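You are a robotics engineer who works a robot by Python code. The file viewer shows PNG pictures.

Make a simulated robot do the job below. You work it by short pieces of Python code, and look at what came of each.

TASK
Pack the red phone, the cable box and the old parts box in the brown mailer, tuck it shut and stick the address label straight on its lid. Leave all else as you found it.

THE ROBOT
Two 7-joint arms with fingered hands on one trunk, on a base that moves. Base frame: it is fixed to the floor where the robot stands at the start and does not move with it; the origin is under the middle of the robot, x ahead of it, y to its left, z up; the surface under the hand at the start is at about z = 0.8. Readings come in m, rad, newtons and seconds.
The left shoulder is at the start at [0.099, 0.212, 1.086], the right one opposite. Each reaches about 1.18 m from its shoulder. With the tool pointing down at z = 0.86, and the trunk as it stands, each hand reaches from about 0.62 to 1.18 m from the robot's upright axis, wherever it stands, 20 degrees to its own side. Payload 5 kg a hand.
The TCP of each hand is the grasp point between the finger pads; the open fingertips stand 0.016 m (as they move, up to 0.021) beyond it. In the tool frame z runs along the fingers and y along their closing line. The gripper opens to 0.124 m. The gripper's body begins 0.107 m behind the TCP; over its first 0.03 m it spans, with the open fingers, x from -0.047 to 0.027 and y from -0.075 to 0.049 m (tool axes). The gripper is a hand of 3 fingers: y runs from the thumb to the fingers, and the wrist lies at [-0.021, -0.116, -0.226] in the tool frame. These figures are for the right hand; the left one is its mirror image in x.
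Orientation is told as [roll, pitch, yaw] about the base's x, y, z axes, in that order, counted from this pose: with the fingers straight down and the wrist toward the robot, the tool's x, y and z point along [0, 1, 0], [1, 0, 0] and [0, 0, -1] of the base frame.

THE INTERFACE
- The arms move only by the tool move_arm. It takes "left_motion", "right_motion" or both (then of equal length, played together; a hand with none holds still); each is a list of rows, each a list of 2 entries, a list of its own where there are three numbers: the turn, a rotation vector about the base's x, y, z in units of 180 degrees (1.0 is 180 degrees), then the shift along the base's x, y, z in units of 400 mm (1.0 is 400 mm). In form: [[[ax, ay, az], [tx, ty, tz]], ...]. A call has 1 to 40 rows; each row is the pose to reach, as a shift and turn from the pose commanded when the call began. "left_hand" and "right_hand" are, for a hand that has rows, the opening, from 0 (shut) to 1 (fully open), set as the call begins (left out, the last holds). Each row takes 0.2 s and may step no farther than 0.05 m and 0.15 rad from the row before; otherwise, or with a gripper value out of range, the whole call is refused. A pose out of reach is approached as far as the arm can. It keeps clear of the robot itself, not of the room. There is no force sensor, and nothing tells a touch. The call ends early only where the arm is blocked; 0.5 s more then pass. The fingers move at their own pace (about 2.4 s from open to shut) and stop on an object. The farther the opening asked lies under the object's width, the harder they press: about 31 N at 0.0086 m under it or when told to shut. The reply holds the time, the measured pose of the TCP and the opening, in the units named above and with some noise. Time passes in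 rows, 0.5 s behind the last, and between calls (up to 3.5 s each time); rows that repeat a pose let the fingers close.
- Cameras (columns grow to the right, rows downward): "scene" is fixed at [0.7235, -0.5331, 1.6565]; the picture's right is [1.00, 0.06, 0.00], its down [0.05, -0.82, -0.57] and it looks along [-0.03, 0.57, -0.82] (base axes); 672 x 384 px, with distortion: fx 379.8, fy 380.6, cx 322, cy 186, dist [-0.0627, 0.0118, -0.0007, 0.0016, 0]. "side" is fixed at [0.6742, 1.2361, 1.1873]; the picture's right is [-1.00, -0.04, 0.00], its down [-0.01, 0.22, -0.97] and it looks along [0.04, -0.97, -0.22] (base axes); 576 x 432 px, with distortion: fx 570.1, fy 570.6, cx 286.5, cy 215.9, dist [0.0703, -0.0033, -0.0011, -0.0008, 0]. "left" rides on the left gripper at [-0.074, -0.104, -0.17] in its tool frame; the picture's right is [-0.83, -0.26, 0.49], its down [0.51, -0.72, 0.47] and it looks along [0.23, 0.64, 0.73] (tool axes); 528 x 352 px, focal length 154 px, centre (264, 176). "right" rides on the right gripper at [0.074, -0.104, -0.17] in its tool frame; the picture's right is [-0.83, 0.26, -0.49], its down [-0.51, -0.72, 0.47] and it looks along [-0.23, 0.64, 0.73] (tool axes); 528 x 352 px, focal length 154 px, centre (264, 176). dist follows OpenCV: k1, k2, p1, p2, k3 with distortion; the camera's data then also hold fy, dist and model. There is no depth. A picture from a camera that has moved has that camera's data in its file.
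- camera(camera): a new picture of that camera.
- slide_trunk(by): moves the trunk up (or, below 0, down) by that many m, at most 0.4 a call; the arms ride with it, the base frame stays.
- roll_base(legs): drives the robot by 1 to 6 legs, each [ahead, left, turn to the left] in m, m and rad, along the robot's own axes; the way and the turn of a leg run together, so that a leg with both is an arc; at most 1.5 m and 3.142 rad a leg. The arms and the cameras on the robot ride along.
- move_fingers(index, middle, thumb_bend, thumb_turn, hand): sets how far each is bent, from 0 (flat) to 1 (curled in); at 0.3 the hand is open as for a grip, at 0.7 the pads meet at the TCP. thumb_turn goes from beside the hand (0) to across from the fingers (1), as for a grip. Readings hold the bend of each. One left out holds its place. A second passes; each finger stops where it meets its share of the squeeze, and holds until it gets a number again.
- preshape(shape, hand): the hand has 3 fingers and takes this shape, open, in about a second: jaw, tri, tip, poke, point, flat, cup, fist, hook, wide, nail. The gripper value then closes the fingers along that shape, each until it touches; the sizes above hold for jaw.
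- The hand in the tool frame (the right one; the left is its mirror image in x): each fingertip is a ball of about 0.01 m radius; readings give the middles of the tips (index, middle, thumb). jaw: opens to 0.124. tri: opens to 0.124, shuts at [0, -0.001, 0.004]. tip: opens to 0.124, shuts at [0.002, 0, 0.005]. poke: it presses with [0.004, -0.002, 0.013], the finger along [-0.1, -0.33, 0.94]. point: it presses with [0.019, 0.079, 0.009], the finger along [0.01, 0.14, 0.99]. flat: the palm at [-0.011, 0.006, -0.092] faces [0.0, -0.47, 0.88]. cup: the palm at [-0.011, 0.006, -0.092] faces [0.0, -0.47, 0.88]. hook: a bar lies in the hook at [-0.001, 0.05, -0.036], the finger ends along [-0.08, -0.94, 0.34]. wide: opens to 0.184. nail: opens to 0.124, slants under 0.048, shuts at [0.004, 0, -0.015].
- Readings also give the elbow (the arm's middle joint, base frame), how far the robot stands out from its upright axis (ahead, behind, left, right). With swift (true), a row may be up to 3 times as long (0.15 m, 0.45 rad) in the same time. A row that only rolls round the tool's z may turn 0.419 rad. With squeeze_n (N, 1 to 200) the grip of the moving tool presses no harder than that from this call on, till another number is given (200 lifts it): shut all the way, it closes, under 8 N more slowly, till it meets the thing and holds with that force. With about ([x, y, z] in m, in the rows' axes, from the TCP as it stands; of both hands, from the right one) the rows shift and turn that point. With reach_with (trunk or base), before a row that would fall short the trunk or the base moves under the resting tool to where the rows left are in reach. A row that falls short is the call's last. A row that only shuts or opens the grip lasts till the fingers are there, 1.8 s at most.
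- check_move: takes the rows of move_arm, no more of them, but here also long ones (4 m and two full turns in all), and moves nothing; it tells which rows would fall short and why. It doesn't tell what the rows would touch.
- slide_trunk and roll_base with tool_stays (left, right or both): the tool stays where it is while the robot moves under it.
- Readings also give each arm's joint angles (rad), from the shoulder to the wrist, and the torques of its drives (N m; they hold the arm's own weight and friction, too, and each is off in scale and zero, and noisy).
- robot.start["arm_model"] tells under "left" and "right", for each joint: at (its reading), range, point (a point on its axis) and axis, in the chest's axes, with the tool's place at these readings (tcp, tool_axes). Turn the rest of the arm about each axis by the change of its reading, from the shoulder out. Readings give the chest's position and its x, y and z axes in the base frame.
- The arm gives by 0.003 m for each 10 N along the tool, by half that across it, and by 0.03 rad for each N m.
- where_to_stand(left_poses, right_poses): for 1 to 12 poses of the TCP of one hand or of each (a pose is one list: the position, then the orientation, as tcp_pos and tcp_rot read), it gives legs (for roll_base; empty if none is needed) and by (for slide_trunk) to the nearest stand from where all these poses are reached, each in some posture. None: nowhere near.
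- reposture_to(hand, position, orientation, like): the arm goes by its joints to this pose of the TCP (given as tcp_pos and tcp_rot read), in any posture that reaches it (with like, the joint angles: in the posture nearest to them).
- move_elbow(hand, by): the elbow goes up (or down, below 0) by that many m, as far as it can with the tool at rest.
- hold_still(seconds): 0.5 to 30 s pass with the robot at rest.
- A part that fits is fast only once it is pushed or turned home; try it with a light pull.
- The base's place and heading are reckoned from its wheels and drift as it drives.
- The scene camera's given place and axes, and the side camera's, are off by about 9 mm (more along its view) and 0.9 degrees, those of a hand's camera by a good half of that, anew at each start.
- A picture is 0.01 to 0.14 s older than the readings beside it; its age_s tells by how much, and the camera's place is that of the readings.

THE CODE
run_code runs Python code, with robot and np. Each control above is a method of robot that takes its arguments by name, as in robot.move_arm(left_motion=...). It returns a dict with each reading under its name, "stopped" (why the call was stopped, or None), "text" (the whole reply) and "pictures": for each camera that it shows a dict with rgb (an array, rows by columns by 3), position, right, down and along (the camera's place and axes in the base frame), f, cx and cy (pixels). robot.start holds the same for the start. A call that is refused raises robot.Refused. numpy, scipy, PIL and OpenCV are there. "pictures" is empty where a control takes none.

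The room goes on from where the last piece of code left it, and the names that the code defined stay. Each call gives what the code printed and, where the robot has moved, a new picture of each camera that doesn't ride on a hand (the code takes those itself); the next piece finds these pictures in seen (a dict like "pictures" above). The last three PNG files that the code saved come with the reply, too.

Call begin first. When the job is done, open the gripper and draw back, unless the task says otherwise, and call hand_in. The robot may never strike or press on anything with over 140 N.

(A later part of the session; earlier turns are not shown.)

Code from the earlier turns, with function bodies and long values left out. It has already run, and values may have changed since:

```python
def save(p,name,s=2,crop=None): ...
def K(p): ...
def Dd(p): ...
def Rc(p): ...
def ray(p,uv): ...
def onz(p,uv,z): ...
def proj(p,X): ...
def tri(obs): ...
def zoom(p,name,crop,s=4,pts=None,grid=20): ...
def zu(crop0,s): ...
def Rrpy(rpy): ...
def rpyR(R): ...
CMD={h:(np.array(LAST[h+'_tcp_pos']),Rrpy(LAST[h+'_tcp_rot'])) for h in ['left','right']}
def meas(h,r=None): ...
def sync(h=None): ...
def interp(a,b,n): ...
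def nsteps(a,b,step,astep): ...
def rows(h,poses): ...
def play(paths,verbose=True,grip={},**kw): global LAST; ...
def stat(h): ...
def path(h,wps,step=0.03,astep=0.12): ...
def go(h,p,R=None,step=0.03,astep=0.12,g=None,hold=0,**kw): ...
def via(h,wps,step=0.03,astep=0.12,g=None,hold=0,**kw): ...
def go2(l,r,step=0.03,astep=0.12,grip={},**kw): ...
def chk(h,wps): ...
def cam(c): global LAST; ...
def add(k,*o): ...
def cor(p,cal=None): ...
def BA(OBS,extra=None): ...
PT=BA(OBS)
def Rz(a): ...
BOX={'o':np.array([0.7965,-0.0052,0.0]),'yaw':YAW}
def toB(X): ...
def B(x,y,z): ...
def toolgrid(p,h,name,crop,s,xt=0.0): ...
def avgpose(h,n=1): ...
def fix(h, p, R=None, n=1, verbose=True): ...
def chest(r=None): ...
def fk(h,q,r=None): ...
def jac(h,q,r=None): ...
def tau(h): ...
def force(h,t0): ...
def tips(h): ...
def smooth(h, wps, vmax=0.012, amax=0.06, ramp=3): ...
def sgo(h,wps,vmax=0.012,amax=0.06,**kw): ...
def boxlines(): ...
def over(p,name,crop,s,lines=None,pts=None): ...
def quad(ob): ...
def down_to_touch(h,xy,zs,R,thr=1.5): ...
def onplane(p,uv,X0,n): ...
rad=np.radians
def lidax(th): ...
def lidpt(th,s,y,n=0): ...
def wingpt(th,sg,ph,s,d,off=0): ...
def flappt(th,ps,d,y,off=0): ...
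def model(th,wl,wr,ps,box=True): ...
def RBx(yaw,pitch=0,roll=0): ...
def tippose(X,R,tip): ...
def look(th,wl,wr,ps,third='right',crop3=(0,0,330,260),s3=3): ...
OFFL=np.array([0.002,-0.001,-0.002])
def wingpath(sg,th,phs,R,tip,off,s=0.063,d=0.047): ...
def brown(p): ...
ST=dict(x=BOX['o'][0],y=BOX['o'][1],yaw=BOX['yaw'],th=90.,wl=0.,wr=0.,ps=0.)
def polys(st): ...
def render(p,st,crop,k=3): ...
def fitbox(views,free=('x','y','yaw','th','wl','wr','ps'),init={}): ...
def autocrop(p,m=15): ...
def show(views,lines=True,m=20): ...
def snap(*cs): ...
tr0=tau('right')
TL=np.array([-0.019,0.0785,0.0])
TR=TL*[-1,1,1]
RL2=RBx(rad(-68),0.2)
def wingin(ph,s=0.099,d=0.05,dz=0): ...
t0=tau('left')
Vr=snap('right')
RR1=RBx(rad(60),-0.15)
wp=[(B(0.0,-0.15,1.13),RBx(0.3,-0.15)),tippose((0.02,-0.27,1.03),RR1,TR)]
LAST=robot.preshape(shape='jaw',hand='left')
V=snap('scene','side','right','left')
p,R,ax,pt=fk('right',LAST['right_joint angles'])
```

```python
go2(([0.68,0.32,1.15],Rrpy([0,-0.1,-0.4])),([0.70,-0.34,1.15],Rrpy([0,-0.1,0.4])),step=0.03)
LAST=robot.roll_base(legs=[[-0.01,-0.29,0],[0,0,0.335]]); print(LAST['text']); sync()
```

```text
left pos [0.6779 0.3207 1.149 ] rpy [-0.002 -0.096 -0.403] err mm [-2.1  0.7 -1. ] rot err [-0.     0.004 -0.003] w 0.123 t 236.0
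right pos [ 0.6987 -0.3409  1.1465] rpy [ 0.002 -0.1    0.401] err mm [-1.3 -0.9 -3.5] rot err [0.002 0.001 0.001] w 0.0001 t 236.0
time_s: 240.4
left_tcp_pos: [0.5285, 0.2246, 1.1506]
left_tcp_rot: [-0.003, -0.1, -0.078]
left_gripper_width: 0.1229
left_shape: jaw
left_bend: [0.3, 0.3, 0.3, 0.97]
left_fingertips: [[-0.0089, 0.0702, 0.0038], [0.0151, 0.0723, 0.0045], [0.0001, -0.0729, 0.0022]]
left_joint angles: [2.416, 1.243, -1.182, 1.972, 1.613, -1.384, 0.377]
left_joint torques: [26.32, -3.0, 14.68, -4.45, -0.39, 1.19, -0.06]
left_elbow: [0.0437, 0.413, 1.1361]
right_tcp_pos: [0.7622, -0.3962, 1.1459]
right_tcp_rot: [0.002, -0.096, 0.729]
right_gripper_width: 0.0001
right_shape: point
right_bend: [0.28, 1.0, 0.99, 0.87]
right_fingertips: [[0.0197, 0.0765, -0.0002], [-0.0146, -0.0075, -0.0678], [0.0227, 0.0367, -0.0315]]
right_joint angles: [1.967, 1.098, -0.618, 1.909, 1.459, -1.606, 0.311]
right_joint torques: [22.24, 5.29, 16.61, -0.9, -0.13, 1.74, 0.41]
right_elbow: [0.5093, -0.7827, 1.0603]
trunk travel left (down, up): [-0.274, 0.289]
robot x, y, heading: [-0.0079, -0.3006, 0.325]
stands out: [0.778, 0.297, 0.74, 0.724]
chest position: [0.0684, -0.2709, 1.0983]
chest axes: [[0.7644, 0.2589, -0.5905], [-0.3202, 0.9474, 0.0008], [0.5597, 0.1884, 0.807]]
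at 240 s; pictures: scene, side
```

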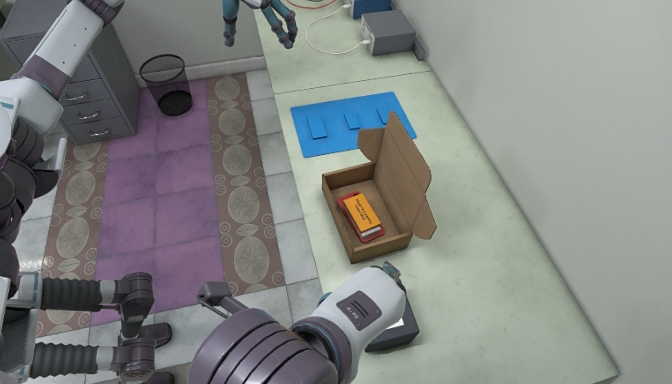

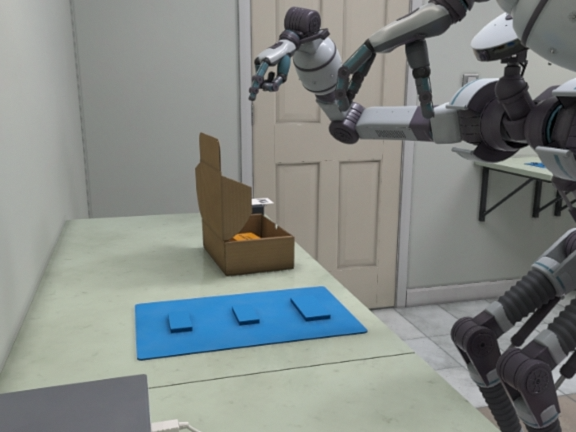

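```python
go2((B(-0.06,0.30,0.98),RBx(-0.3,-0.05)),(B(-0.17,-0.33,0.98),RBx(-0.15,-0.05)),step=0.03)
LM=['mat1','mat2','mat3','mat4','labFL','labFR','labBR','labBL','dBL','dBR']
A7,B7=snap('left','right')
over(A7,'a.png',(230,0,528,330),3.2,lines=model(ST['th'],ST['wl'],0,0),pts=[PT[k] for k in LM])
over(B7,'b.png',(40,0,300,230),4,lines=model(ST['th'],ST['wl'],0,0),pts=[PT[k] for k in LM])
```

```text
left pos [0.6351 0.241  0.9813] rpy [ 0.    -0.053  0.069] err mm [-2.  -0.1  1.3] rot err [ 0.    -0.003  0.   ] w 0.1229 t 242.9
right pos [ 0.7595 -0.3877  0.9811] rpy [ 0.003 -0.051  0.221] err mm [-2.2 -1.5  1.1] rot err [ 0.003 -0.     0.002] w 0.0001 t 242.9
at 243 s; pictures: scene, side, a.png, b.png
```

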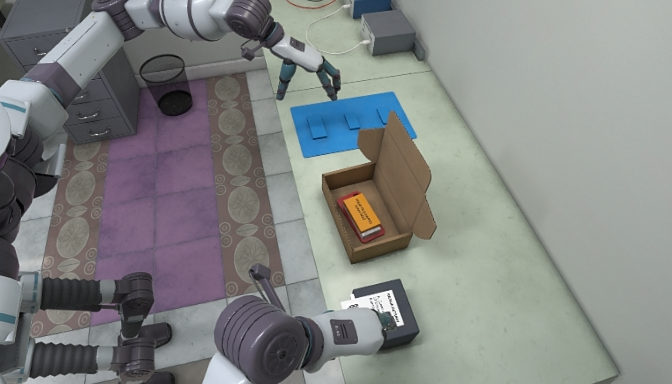

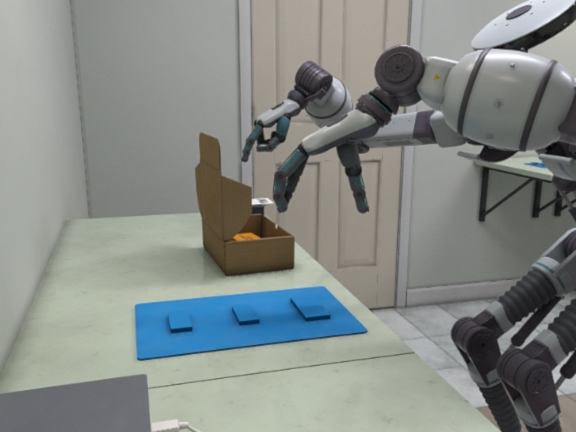

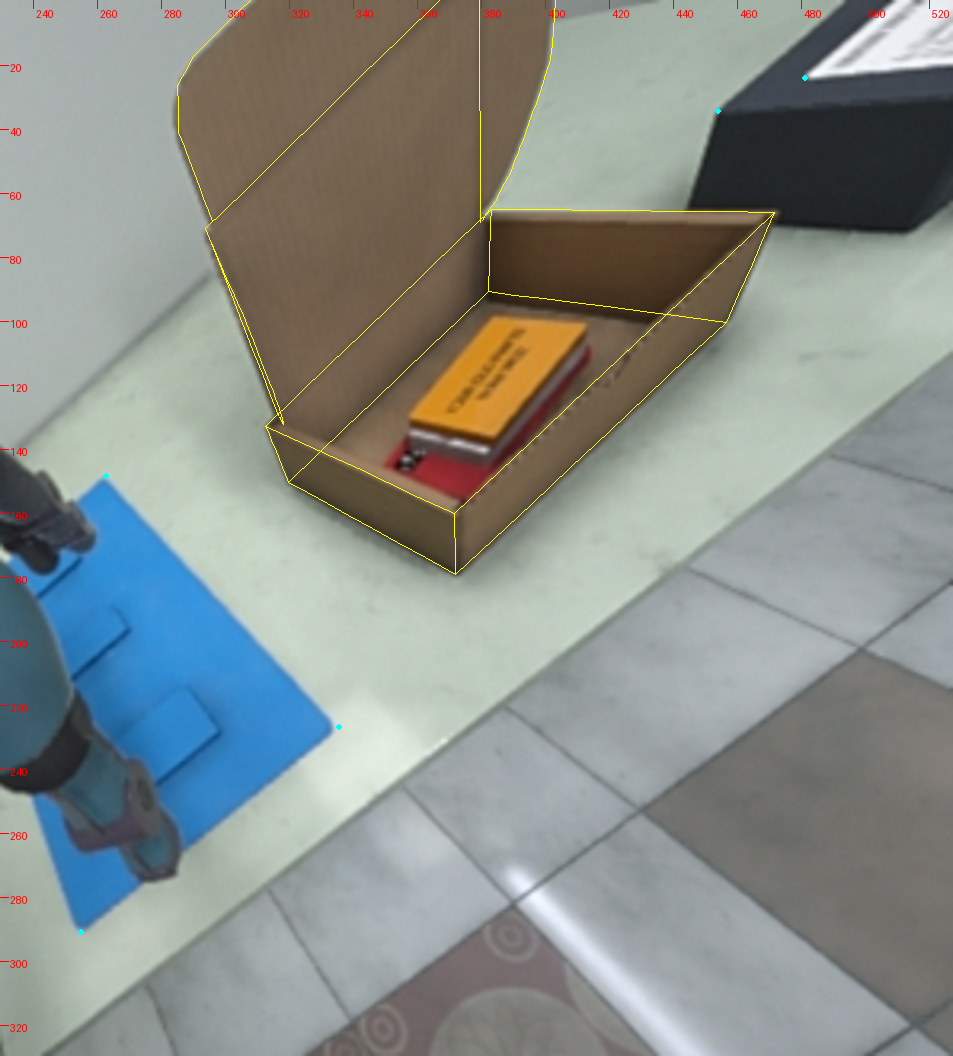

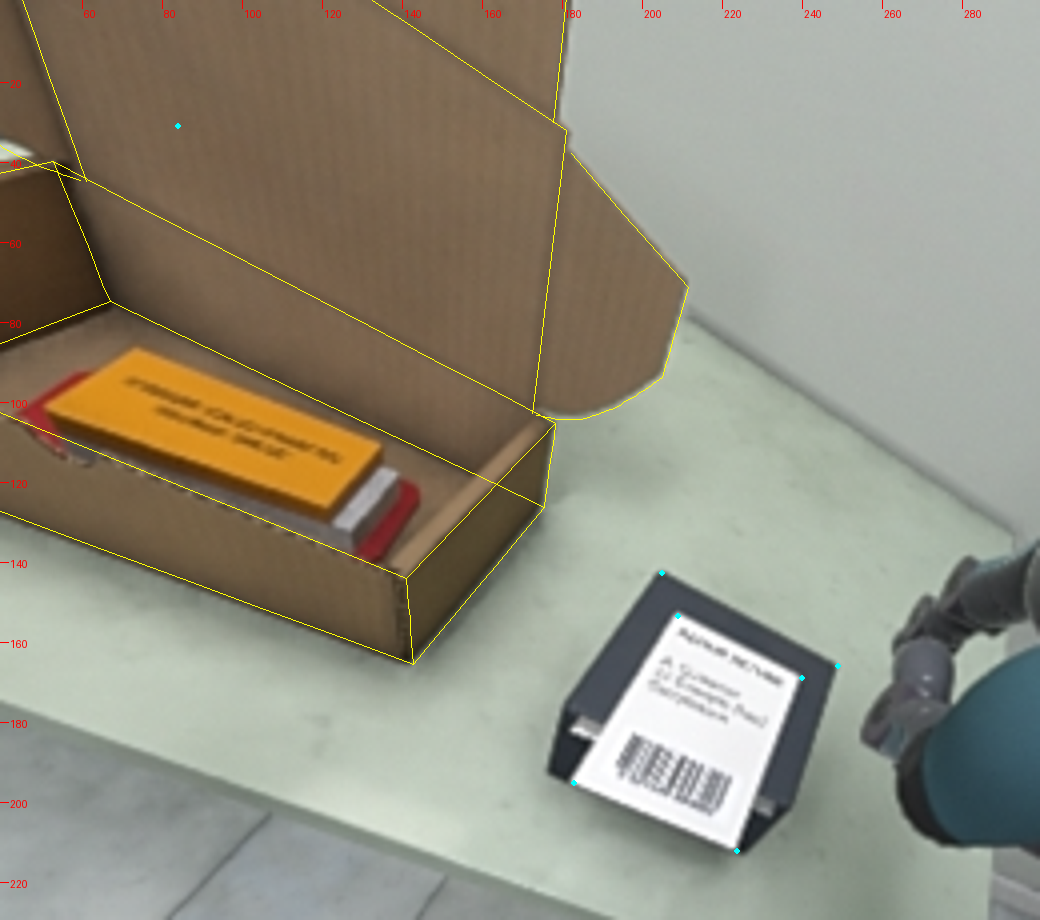

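```python
fitbox(snap('scene','side')+[A7,B7])
def hold_lid(h,y,press=12):
    Rh=RBx(0,-0.15); hp=lidpt(ST['th'],0.133,y)
    sgo(h,[(np.r_[CMD[h][0][:2],1.10],None),(B(0.0,y*10,1.14),Rh),(B(hp[0],hp[1],1.125),Rh)],vmax=0.03,amax=0.1,grip={h:0.06/0.124})
    fix(h,B(hp[0],hp[1],1.12),Rh)
    sgo(h,[(B(*hp),Rh)],vmax=0.012)
    e=B(*hp)-meas(h)[0]; go(h,CMD[h][0]+e*[1,1,0]); t=tau(h)
    go(h,CMD[h][0],g=0.0,squeeze_n=22,hold=3); print(toB(tips(h)),force(h,t))
    go(h,CMD[h][0]-Rz(BOX['yaw'])[:,0]*0.002,verbose=False)
    for i in range(9):
        go(h,CMD[h][0]+[0,0,-0.0015],verbose=False); F=force(h,t); print(F@Rz(BOX['yaw']),toB(meas(h)[0]))
        if F[2]>press: break
    return t
tl0=hold_lid('left',0.01,press=11)
V=snap('scene','side','right');show(V,m=40)
```

```text
{'x': 0.8003, 'y': -0.0167, 'yaw': 0.3711, 'th': 92.0, 'wl': 62.1, 'wr': -1.6, 'ps': 3.0}
left pos [0.869  0.0192 1.1244] rpy [ 0.001 -0.151  0.369] err mm [-0.4 -1.8 -0.6] rot err [ 0.001 -0.001 -0.002] w 0.0599 t 247.6
left pos [0.8702 0.0205 1.1203] rpy [ 0.001 -0.151  0.369] err mm [ 0.8 -0.5  0.3] rot err [ 0.001 -0.001 -0.002] w 0.0599 t 248.2
left pos [0.869  0.0234 1.0058] rpy [ 0.001 -0.151  0.369] err mm [-0.4  2.4  1.4] rot err [ 0.001 -0.001 -0.002] w 0.0599 t 251.2
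left pos [0.8691 0.0197 1.005 ] rpy [ 0.001 -0.151  0.369] err mm [-0.7  1.1  0.6] rot err [ 0.001 -0.001 -0.002] w 0.0599 t 251.7
left pos [0.8691 0.0198 1.0043] rpy [ 0.001 -0.149  0.369] err mm [-0.7  1.2 -0.1] rot err [ 0.001  0.001 -0.002] w 0.0002 t 255.2
[[0.0858 0.0011 1.0011]
 [0.0871 0.0241 1.002 ]
 [0.068  0.0089 0.9989]] [-0.1342  0.2442 -2.6112]
[0.4097 2.0663 1.8961] [0.0761 0.0107 1.0049]
[0.8601 2.6702 3.85  ] [0.0757 0.0103 1.0048]
[-0.3162  2.6791  6.8933] [0.0759 0.0102 1.0046]
[-0.8461  1.9192  8.7369] [0.0745 0.0084 1.0039]
[-0.1017  1.9547 11.2459] [0.0748 0.0082 1.0038]
at 259 s; pictures: scene, side, a.png, b.png, c.png
```

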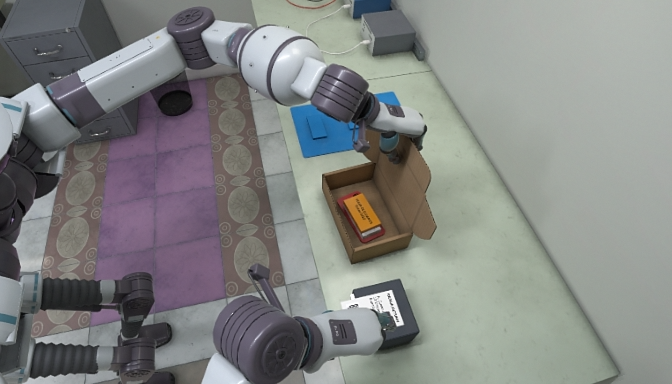

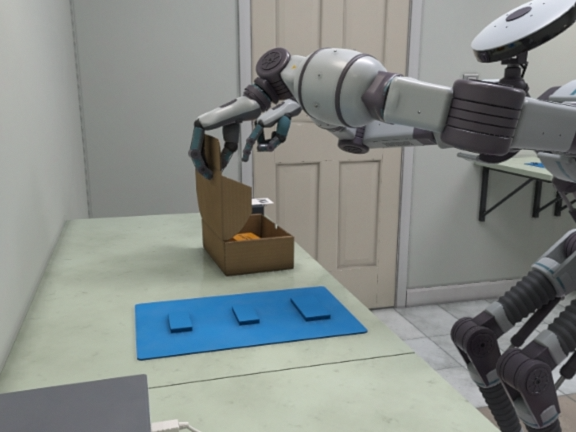

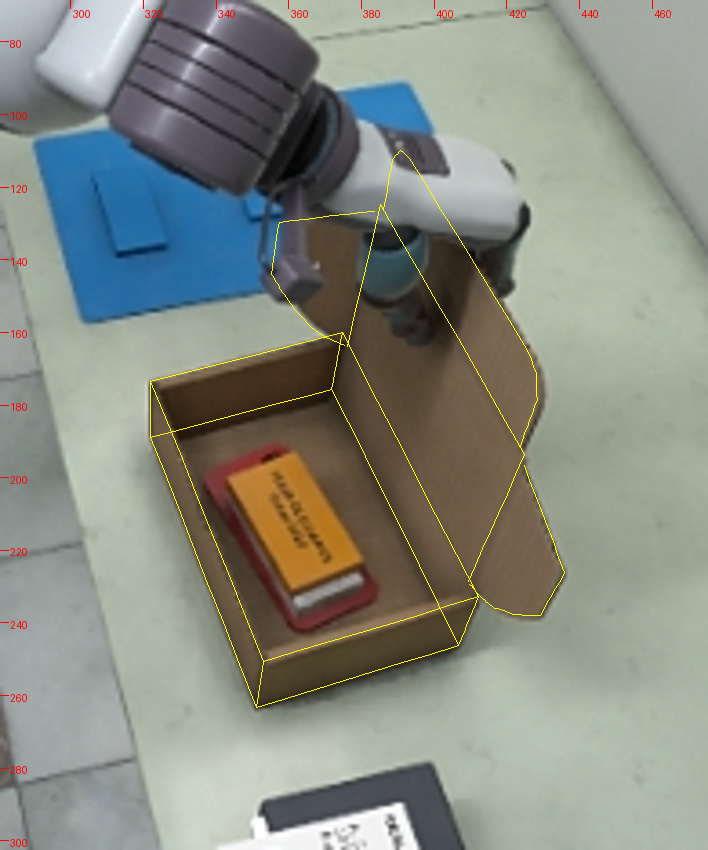

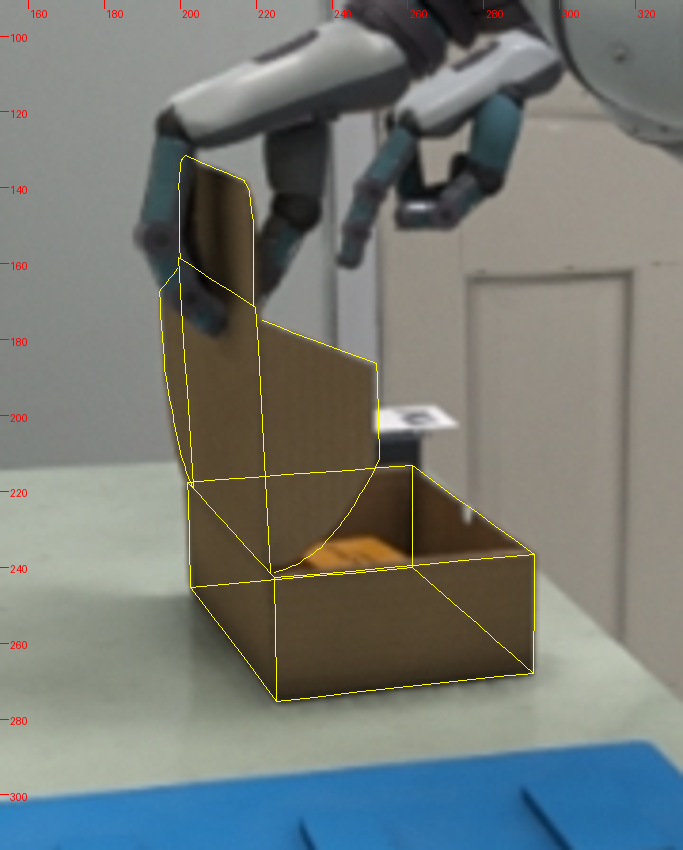

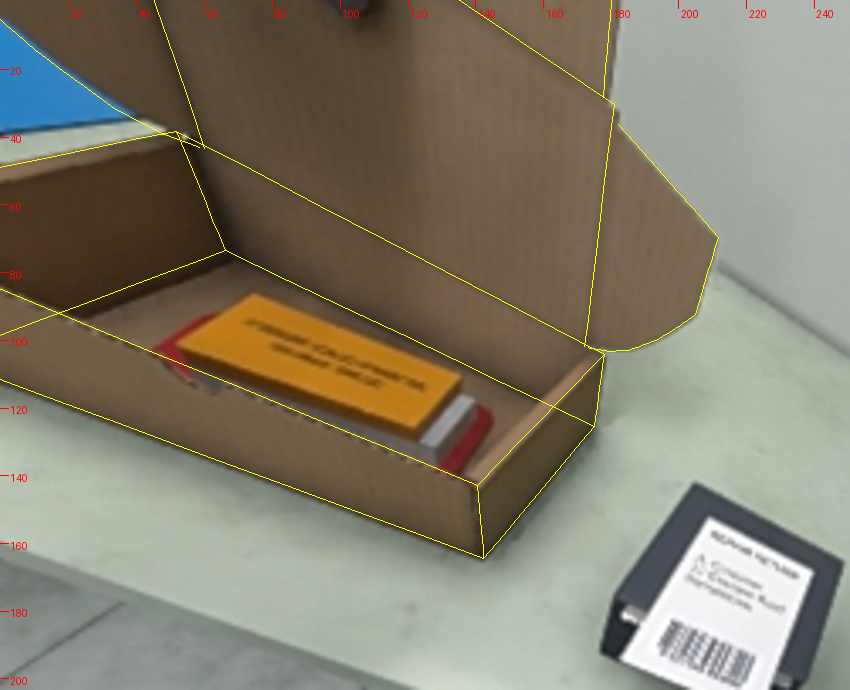

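```python
RR1=RBx(rad(58),-0.2);TR=np.array([0.0195,0.0775,0.0]);OFFR=np.array([0.0015,0.001,-0.001])
wp=[tippose((0.02,-0.25,0.97),RR1,TR),tippose((0.10,-0.22,0.94),RR1,TR),tippose((0.103,-0.155,0.935),RR1,TR)]
r=chk('right',wp+wingpath(-1,91,[0,45,90,100],RR1,TR,OFFR))
if 'every row' in r['text']:
    sgo('right',[(p+OFFR,R) for p,R in wp],vmax=0.025,amax=0.1); t0=tau('right'); print(toB(tips('right')),LAST['right_joint angles'])
    for phs in ([0,15,30,45],[60,75,90,98]):
        sgo('right',wingpath(-1,91,phs,RR1,TR,OFFR,d=0.045),vmax=0.005)
        print(toB(tips('right')[0]),force('right',t0)@Rz(BOX['yaw']),force('left',tl0)@Rz(BOX['yaw']))
    V=snap('scene','side','left');fitbox(V,free=('x','y','yaw','th','wr'),init=dict(wr=92));show(V,m=30)
```

```text
every row is in reach
right fingertips at the last pose, as now bent (base frame): [[0.865, -0.105, 0.934], [0.879, -0.207, 0.985], [0.852, -0.149, 0.958]]
right pos [ 0.957 -0.2    0.92 ] rpy [ 0.001 -0.197  1.381] err mm [-2.   1.   1.4] rot err [-0.003  0.002 -0.002] w 0.0001 t 263.9
[[ 0.1028 -0.1537  0.9352]
 [ 0.081  -0.253   0.985 ]
 [ 0.0762 -0.1904  0.9581]] [1.855, 0.63, -0.792, 1.171, 1.602, -1.295, -0.696]
right pos [ 0.906  -0.2082  0.9189] rpy [ 0.004 -0.198  1.373] err mm [-0.2  0.9  0.4] rot err [-0.001  0.004 -0.01 ] w 0.1189 t 267.4
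[ 0.0552 -0.1424  0.9341] [ 2.7266 -0.2098  1.9626] [-1.3409  1.7397 10.5631]
right pos [ 0.8716 -0.1835  0.9195] rpy [ 0.    -0.198  1.381] err mm [-1.1  1.3  0.6] rot err [-0.002  0.    -0.002] w 0.0001 t 270.2
[ 0.0301 -0.1064  0.9352] [-0.6976 -0.5547  1.2485] [-0.1654  1.4591 10.1668]
{'x': 0.8008, 'y': -0.0185, 'yaw': 0.364, 'th': 91.9, 'wl': 62.1, 'wr': 113.6, 'ps': 3.0}
at 270 s; pictures: scene, side, a.png, b.png, c.png
```

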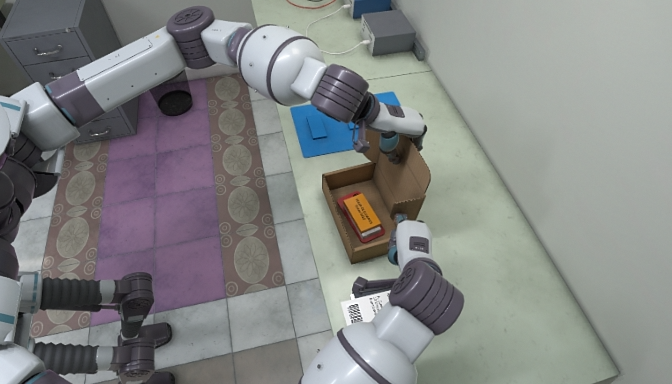

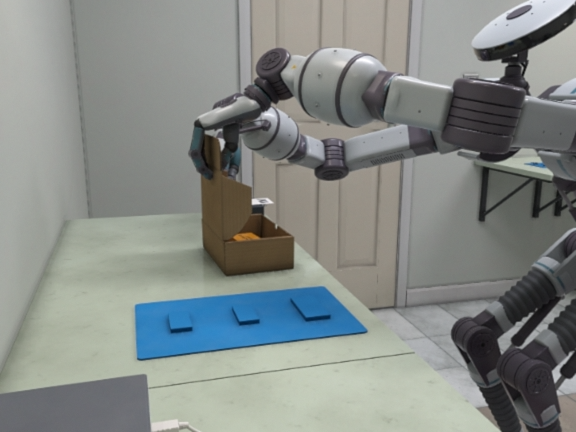

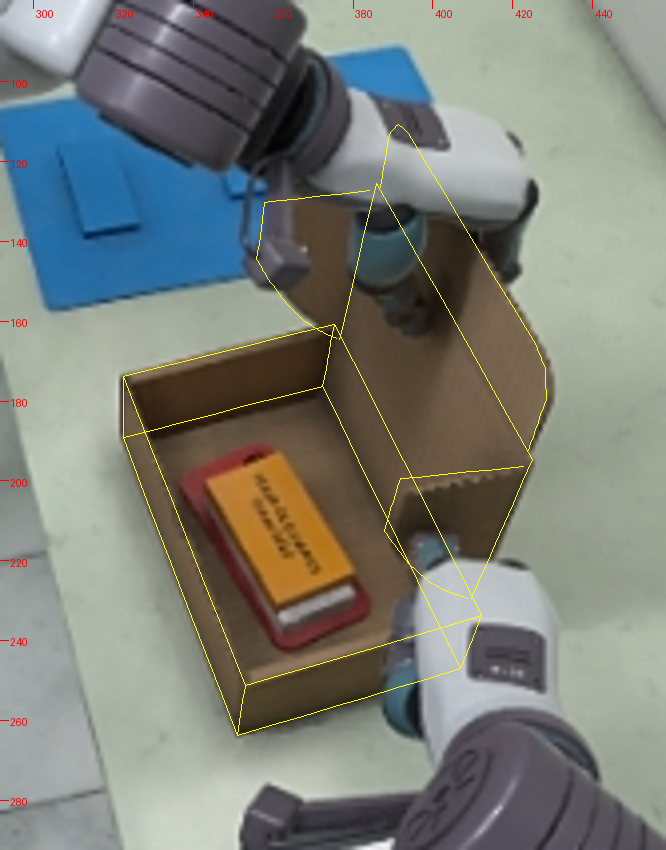

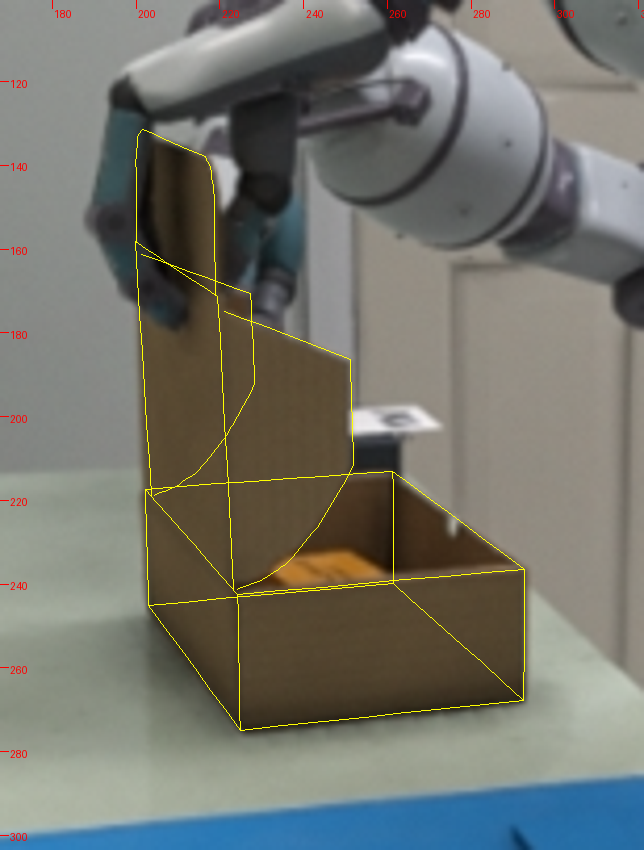

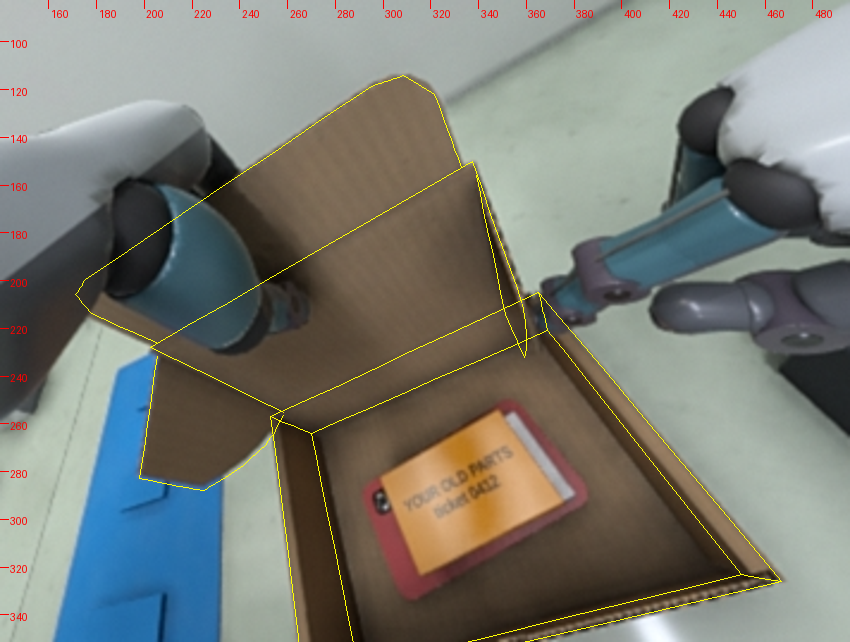

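```python
sgo('right',wingpath(-1,91,[85,70,55],RR1,TR,OFFR,d=0.045)+[tippose((0.04,-0.19,0.945),RR1,TR),tippose((-0.02,-0.28,0.97),RBx(rad(45),-0.3),TR)],vmax=0.012)
go('left',CMD['left'][0]+[0,0,0.008],step=0.003); print(force('left',tl0))
go('left',CMD['left'][0],g=0.03/0.124,hold=1)
V=snap('scene','side','right');fitbox(V,init=dict(wr=64));show(V,m=30)
def flappose(th,ps,lead,d=0.046,y=0.0):
    R=RBx(0,-rad(90-th+ps+lead)); return (B(*flappt(th,ps,d,y))-R@np.array([0,0,0.004]),R)
th0=ST['th']
plan=[(th0,0,10),(th0-5,5,15),(88,20,10),(90,40,0),(92,60,-8),(94,80,-14),(95,100,-20)]
r=chk('left',[flappose(*a) for a in plan])
```

```text
right pos [ 0.8692 -0.361   0.949 ] rpy [-0.001 -0.297  1.152] err mm [-0.1  1.8  1.9] rot err [-0.003  0.     0.002] w 0.1188 t 274.9
left pos [0.8668 0.0198 1.0055] rpy [ 0.    -0.147  0.368] err mm [-1.2  2.   0.6] rot err [-0.001  0.003 -0.003] w 0.0006 t 276.3
[ 0.2037  0.1927 -2.3694]
left pos [0.8668 0.0196 1.0057] rpy [ 0.001 -0.149  0.368] err mm [-1.2  1.8  0.8] rot err [ 0.001  0.001 -0.003] w 0.0272 t 279.1
{'x': 0.7998, 'y': -0.017, 'yaw': 0.372, 'th': 92.5, 'wl': 57.2, 'wr': 70.2, 'ps': 2.7}
every row is in reach
left fingertips at the last pose, as now bent (base frame): [[0.847, -0.005, 1.036], [0.838, 0.018, 1.036], [0.831, -0.003, 0.988]]
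at 279 s; pictures: scene, side, a.png, b.png, c.png
```

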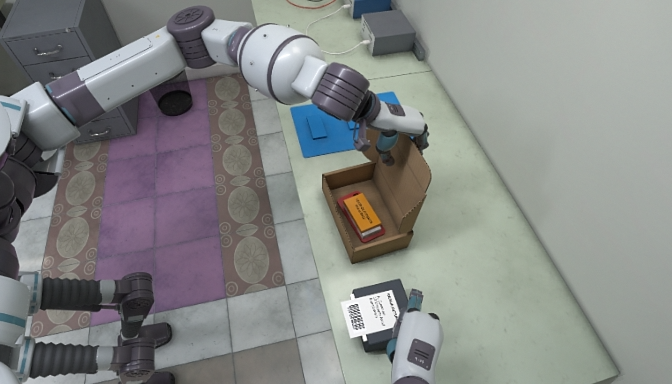

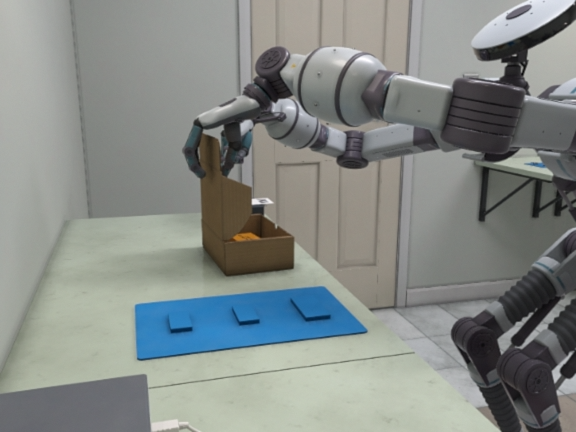

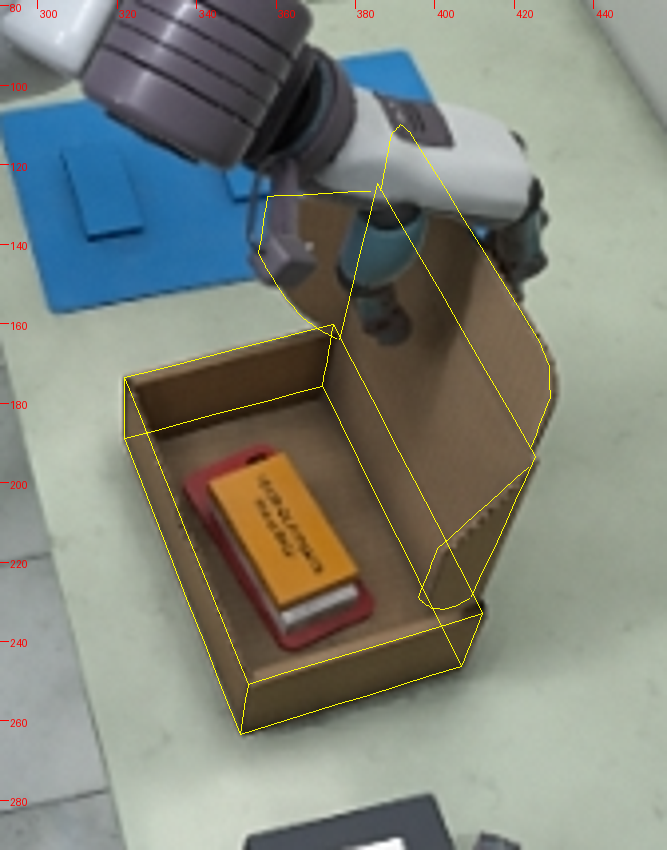

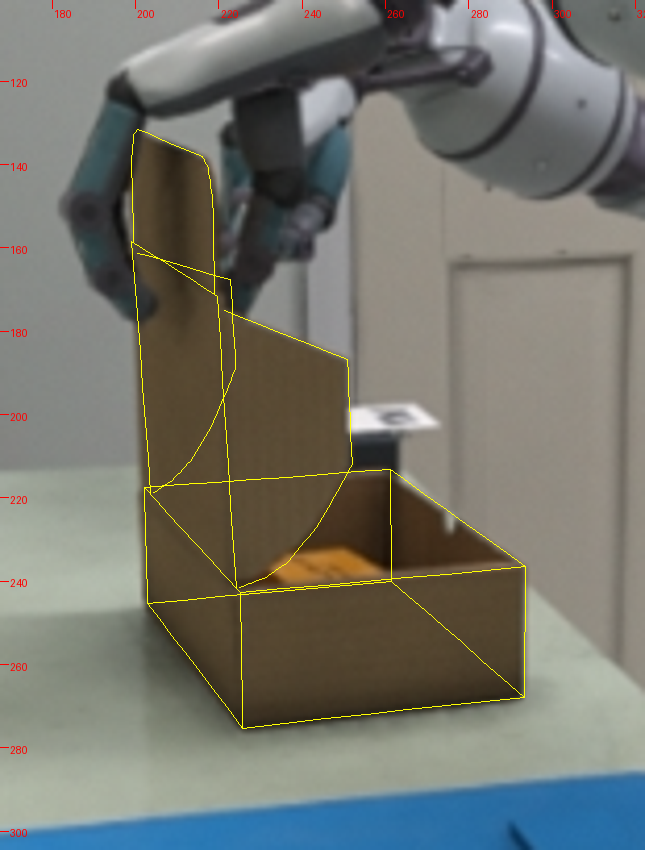

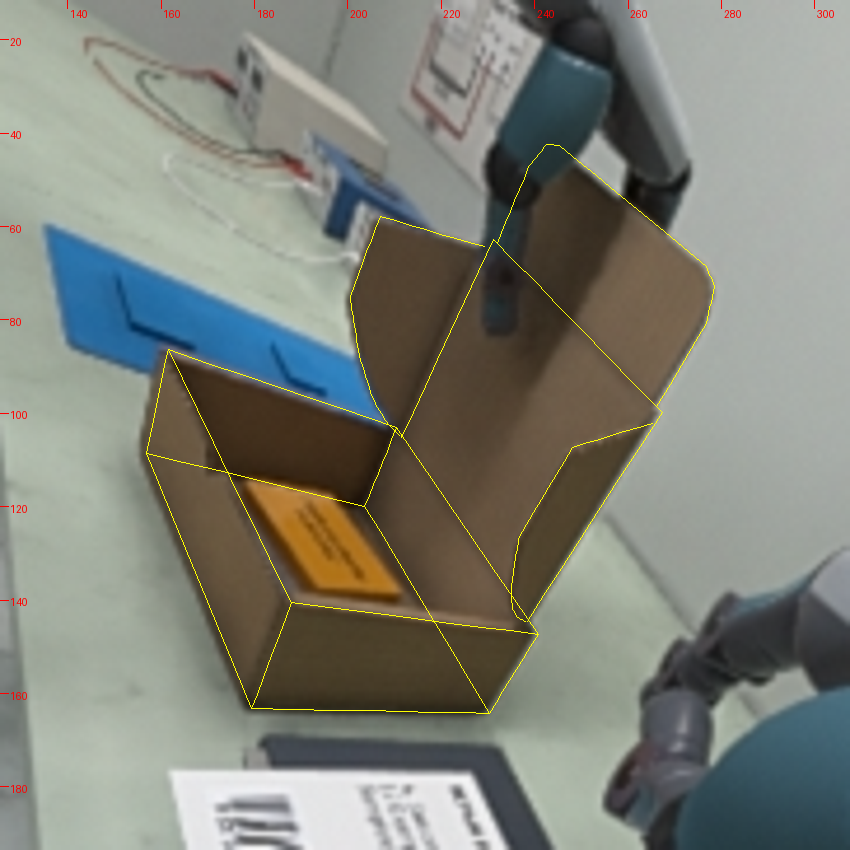

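```python
ST['wl']=61;ST['wr']=64
p,R=flappose(th0,1,8)
sgo('left',[(p,R)],vmax=0.012)
OL=p-meas('left')[0]; print(OL); go('left',p+OL,R); t0=tau('left')
go('left',CMD['left'][0],g=0.0,squeeze_n=20,hold=3); print(toB(tips('left')),force('left',t0))
def fp(*a,**k):
    p,R=flappose(*a,**k); return (p+OL,R)
for seg in ([(th0-4,5,18),(87,12,18)],[(88,20,14),(89,30,8),(90,40,3)]):
    sgo('left',[fp(*a) for a in seg],vmax=0.004,amax=0.05); print(force('left',t0)@Rz(BOX['yaw']))
V=snap('scene','side','right');fitbox(V,free=('x','y','yaw','th','ps'),init=dict(ps=40,th=90));show(V,m=30)
```

```text
left pos [0.8761 0.0155 1.0667] rpy [ 0.001 -0.115  0.376] err mm [ 1.3  3.3 -0.1] rot err [ 0.001 -0.001  0.004] w 0.0272 t 281.3
[-0.0013 -0.0033  0.0001]
left pos [0.874  0.0114 1.0668] rpy [ 0.001 -0.117  0.376] err mm [ 0.4  2.5 -0.1] rot err [ 0.002 -0.003  0.004] w 0.0272 t 281.9
left pos [0.8741 0.0121 1.0667] rpy [ 0.    -0.118  0.379] err mm [ 0.5  3.2 -0.2] rot err [ 0.002 -0.004  0.007] w 0.0 t 283.7
[[ 0.0899 -0.0091  1.0614]
 [ 0.0898  0.0151  1.0629]
 [ 0.0721  0.0001  1.0618]] [-0.4404  0.0367 -0.729 ]
left pos [0.8466 0.0032 1.0649] rpy [-0.002 -0.568  0.379] err mm [-0.2  4.7  0.2] rot err [-0.004  0.007  0.006] w 0.0 t 286.6
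[-2.6199  0.0926  0.5528]
left pos [ 0.8369 -0.0049  1.0596] rpy [ 0.    -0.748  0.371] err mm [-0.1  0.4  4.3] rot err [-0.001  0.002 -0.001] w 0.0 t 288.4
[-2.8815 -0.4718  8.4815]
{'x': 0.8056, 'y': -0.0146, 'yaw': 0.3684, 'th': 83.0, 'wl': 61.0, 'wr': 64.0, 'ps': 17.4}
at 288 s; pictures: scene, side, a.png, b.png, c.png
```

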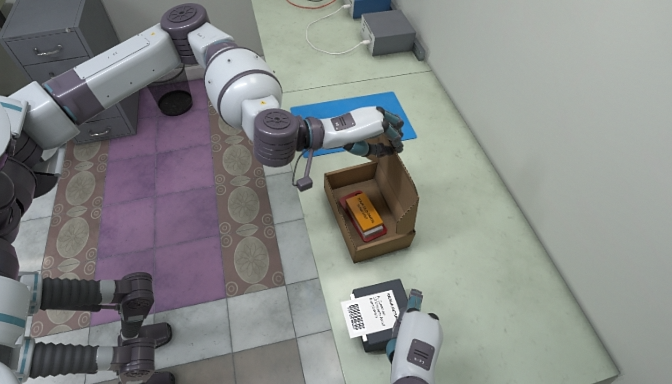

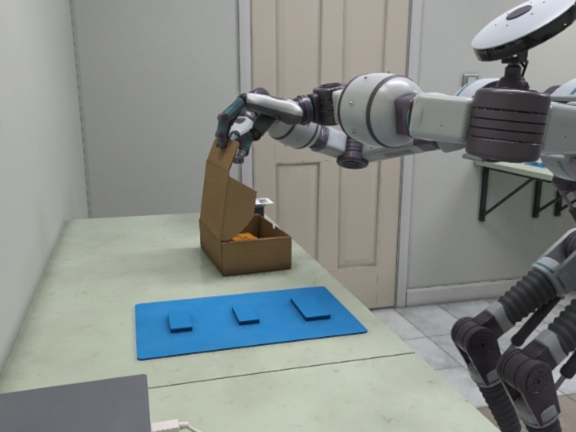

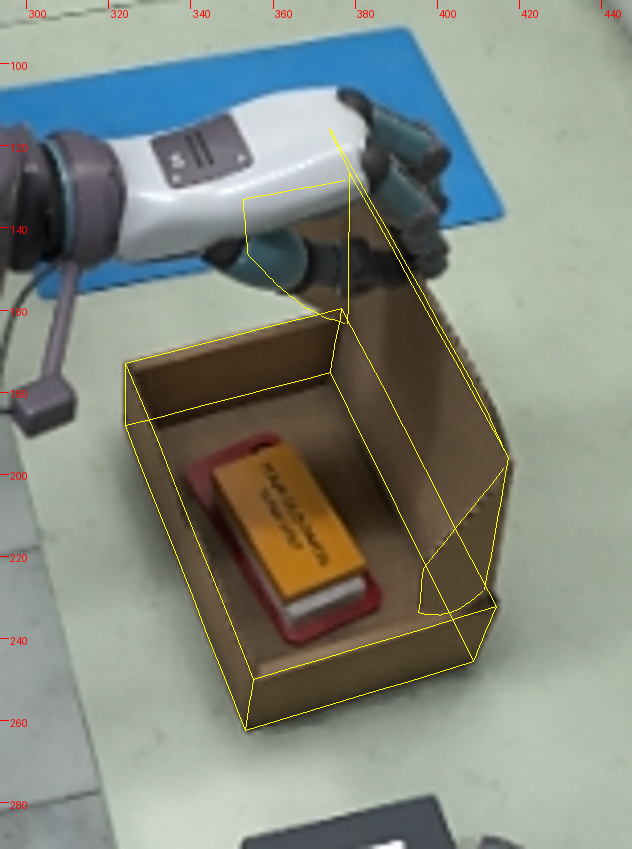

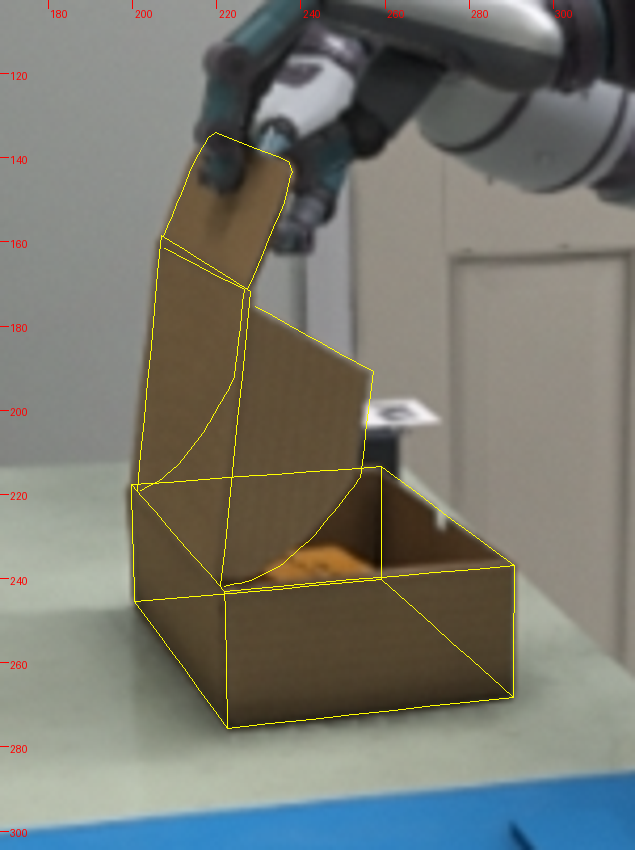

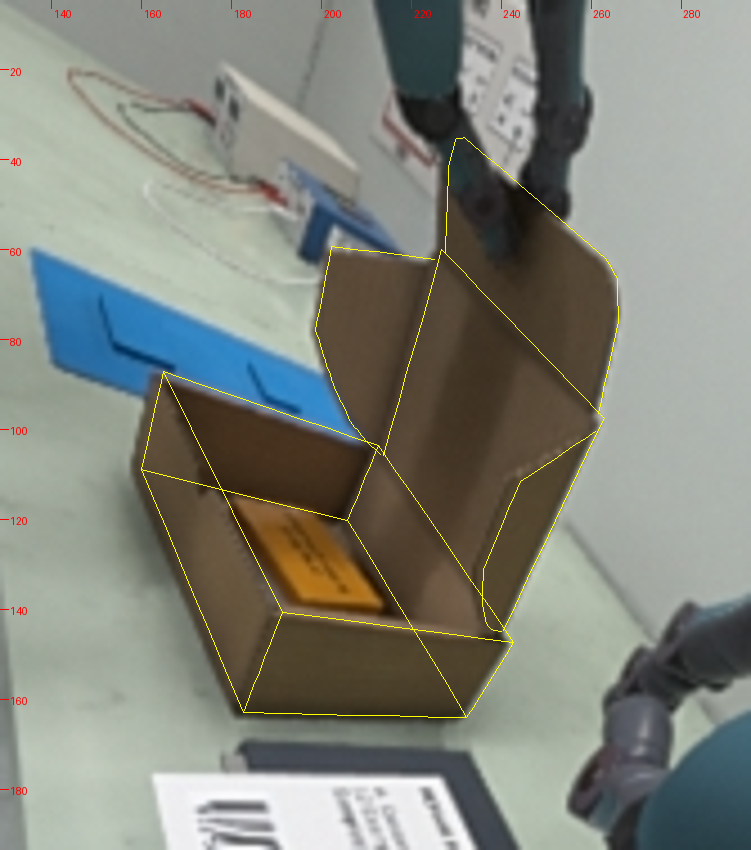

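```python
for seg in ([(89,50,0),(90,58,-4)],[(91,68,-8),(91,78,-12)]):
    sgo('left',[fp(*a) for a in seg],vmax=0.004,amax=0.05); print(force('left',t0)@Rz(BOX['yaw']),toB(tips('left')))
V=snap('scene','side','right');fitbox(V,free=('x','y','yaw','th','ps'),init=dict(ps=70,th=88));show(V,m=30)
```

```text
left pos [ 0.8308 -0.0056  1.0527] rpy [-0.008 -0.944  0.371] err mm [-2.7  1.   8.8] rot err [-0.004 -0.003 -0.004] w 0.0 t 290.0
[ 0.8651 -2.8755 12.3148] [[ 0.0381 -0.0085  1.0575]
 [ 0.0377  0.0149  1.0589]
 [ 0.0252  0.0001  1.0447]]
left pos [ 0.827  -0.0064  1.0348] rpy [-0.015 -1.137  0.378] err mm [-3.1  1.6  5.7] rot err [-0.005 -0.005 -0.004] w 0.0 t 291.5
[ 6.737  -3.4495  8.8538] [[ 0.0326 -0.007   1.0416]
 [ 0.0314  0.0162  1.043 ]
 [ 0.0232  0.0006  1.0274]]
{'x': 0.8059, 'y': -0.0153, 'yaw': 0.3761, 'th': 89.1, 'wl': 61.0, 'wr': 64.0, 'ps': 69.1}
at 292 s; pictures: scene, side, a.png, b.png, c.png
```

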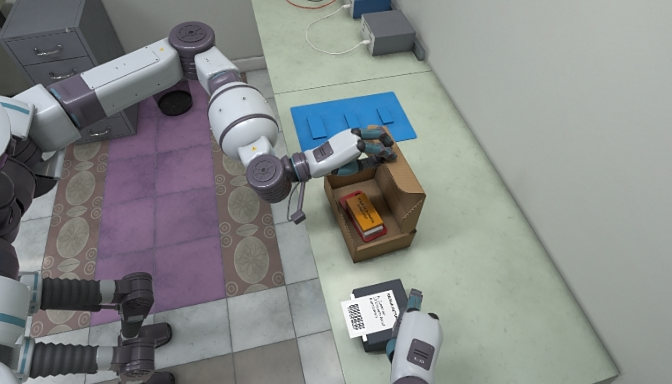

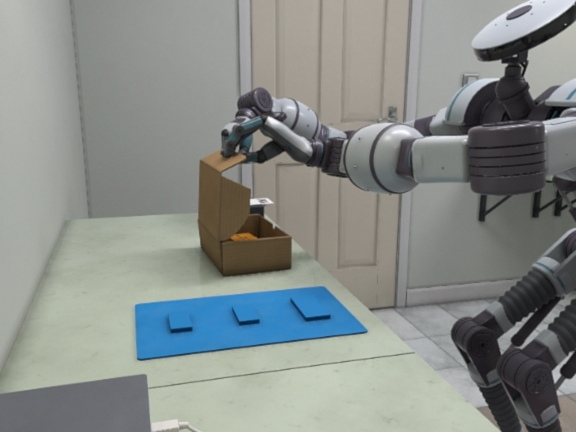

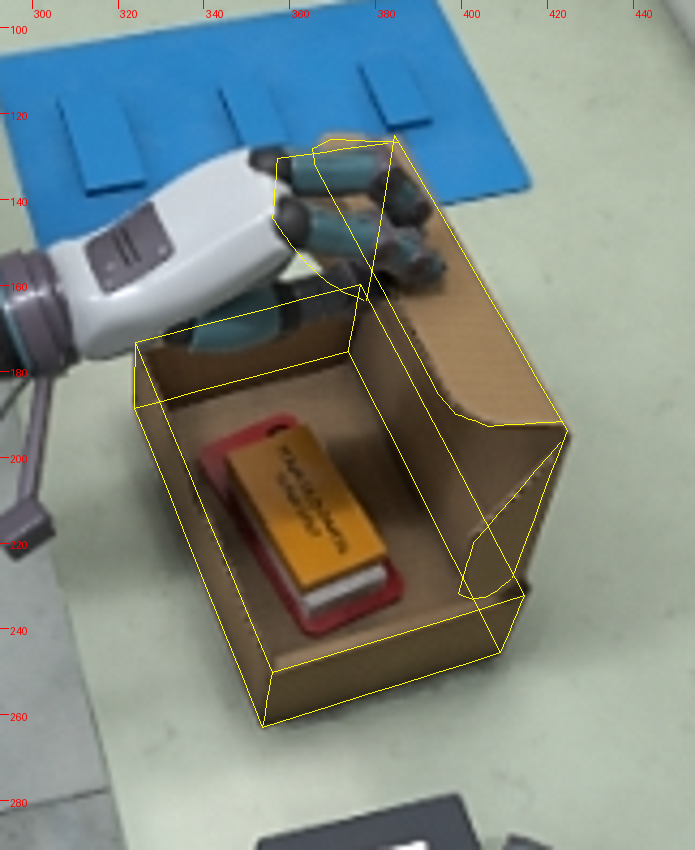

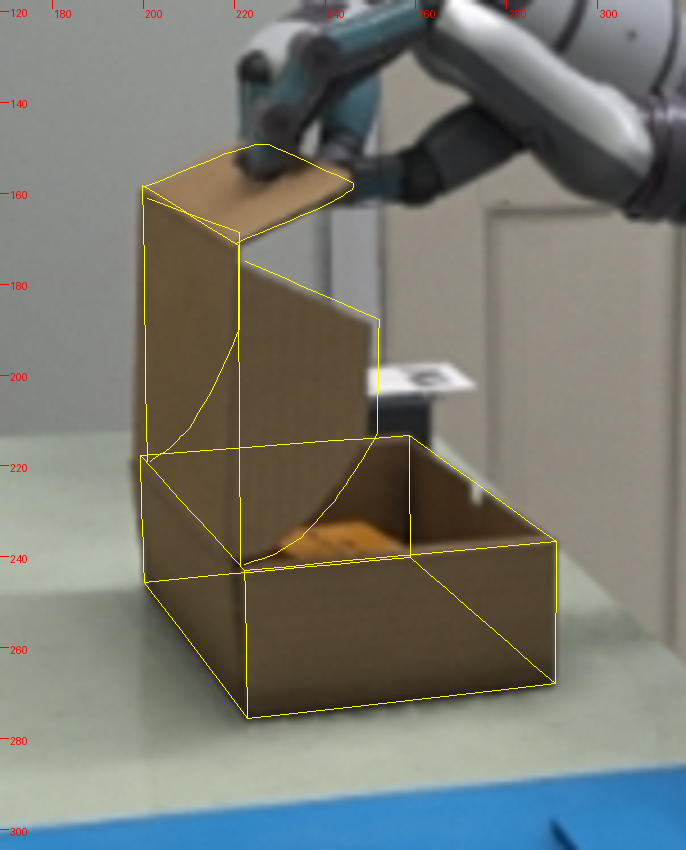

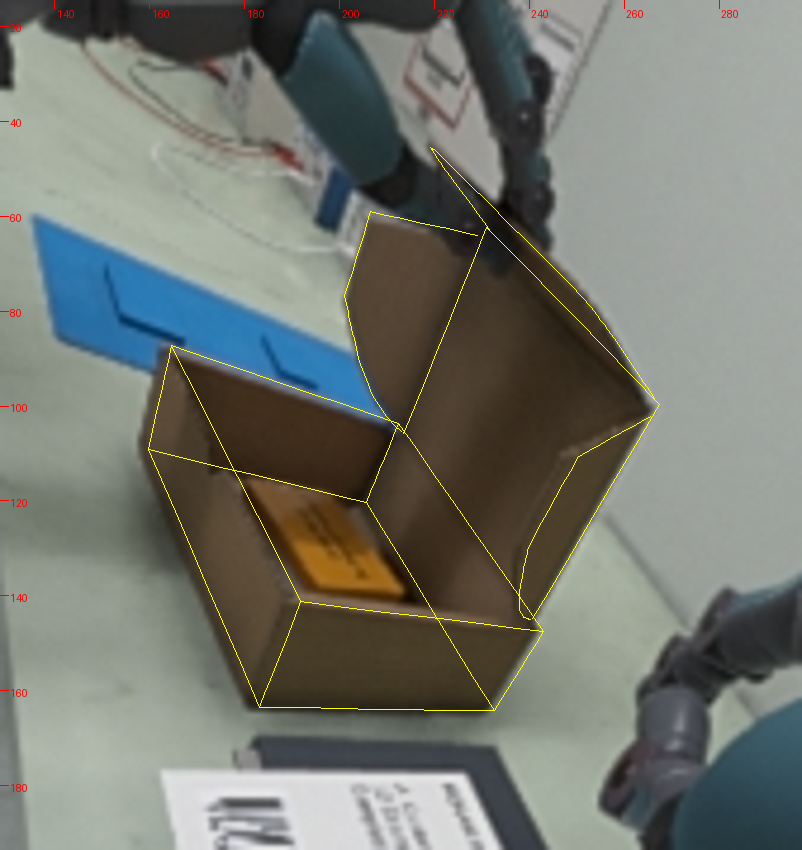

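```python
sgo('left',[fp(*a) for a in [(91,90,-16),(91,103,-20)]],vmax=0.004,amax=0.05); print(toB(tips('left')))
V=snap('scene','side','right');fitbox(V,free=('x','y','yaw','th','ps'),init=dict(ps=95,th=89));show(V,m=30)
```

```text
left pos [ 0.8286 -0.0067  1.0127] rpy [-0.026 -1.436  0.397] err mm [-1.2  2.   4.6] rot err [-0.001 -0.006 -0.005] w 0.0 t 293.6
[[ 0.0313 -0.0078  1.0212]
 [ 0.0296  0.0157  1.0217]
 [ 0.0272 -0.0004  1.0034]]
{'x': 0.8062, 'y': -0.0163, 'yaw': 0.3744, 'th': 90.3, 'wl': 61.0, 'wr': 64.0, 'ps': 98.4}
at 294 s; pictures: scene, side, a.png, b.png, c.png
```

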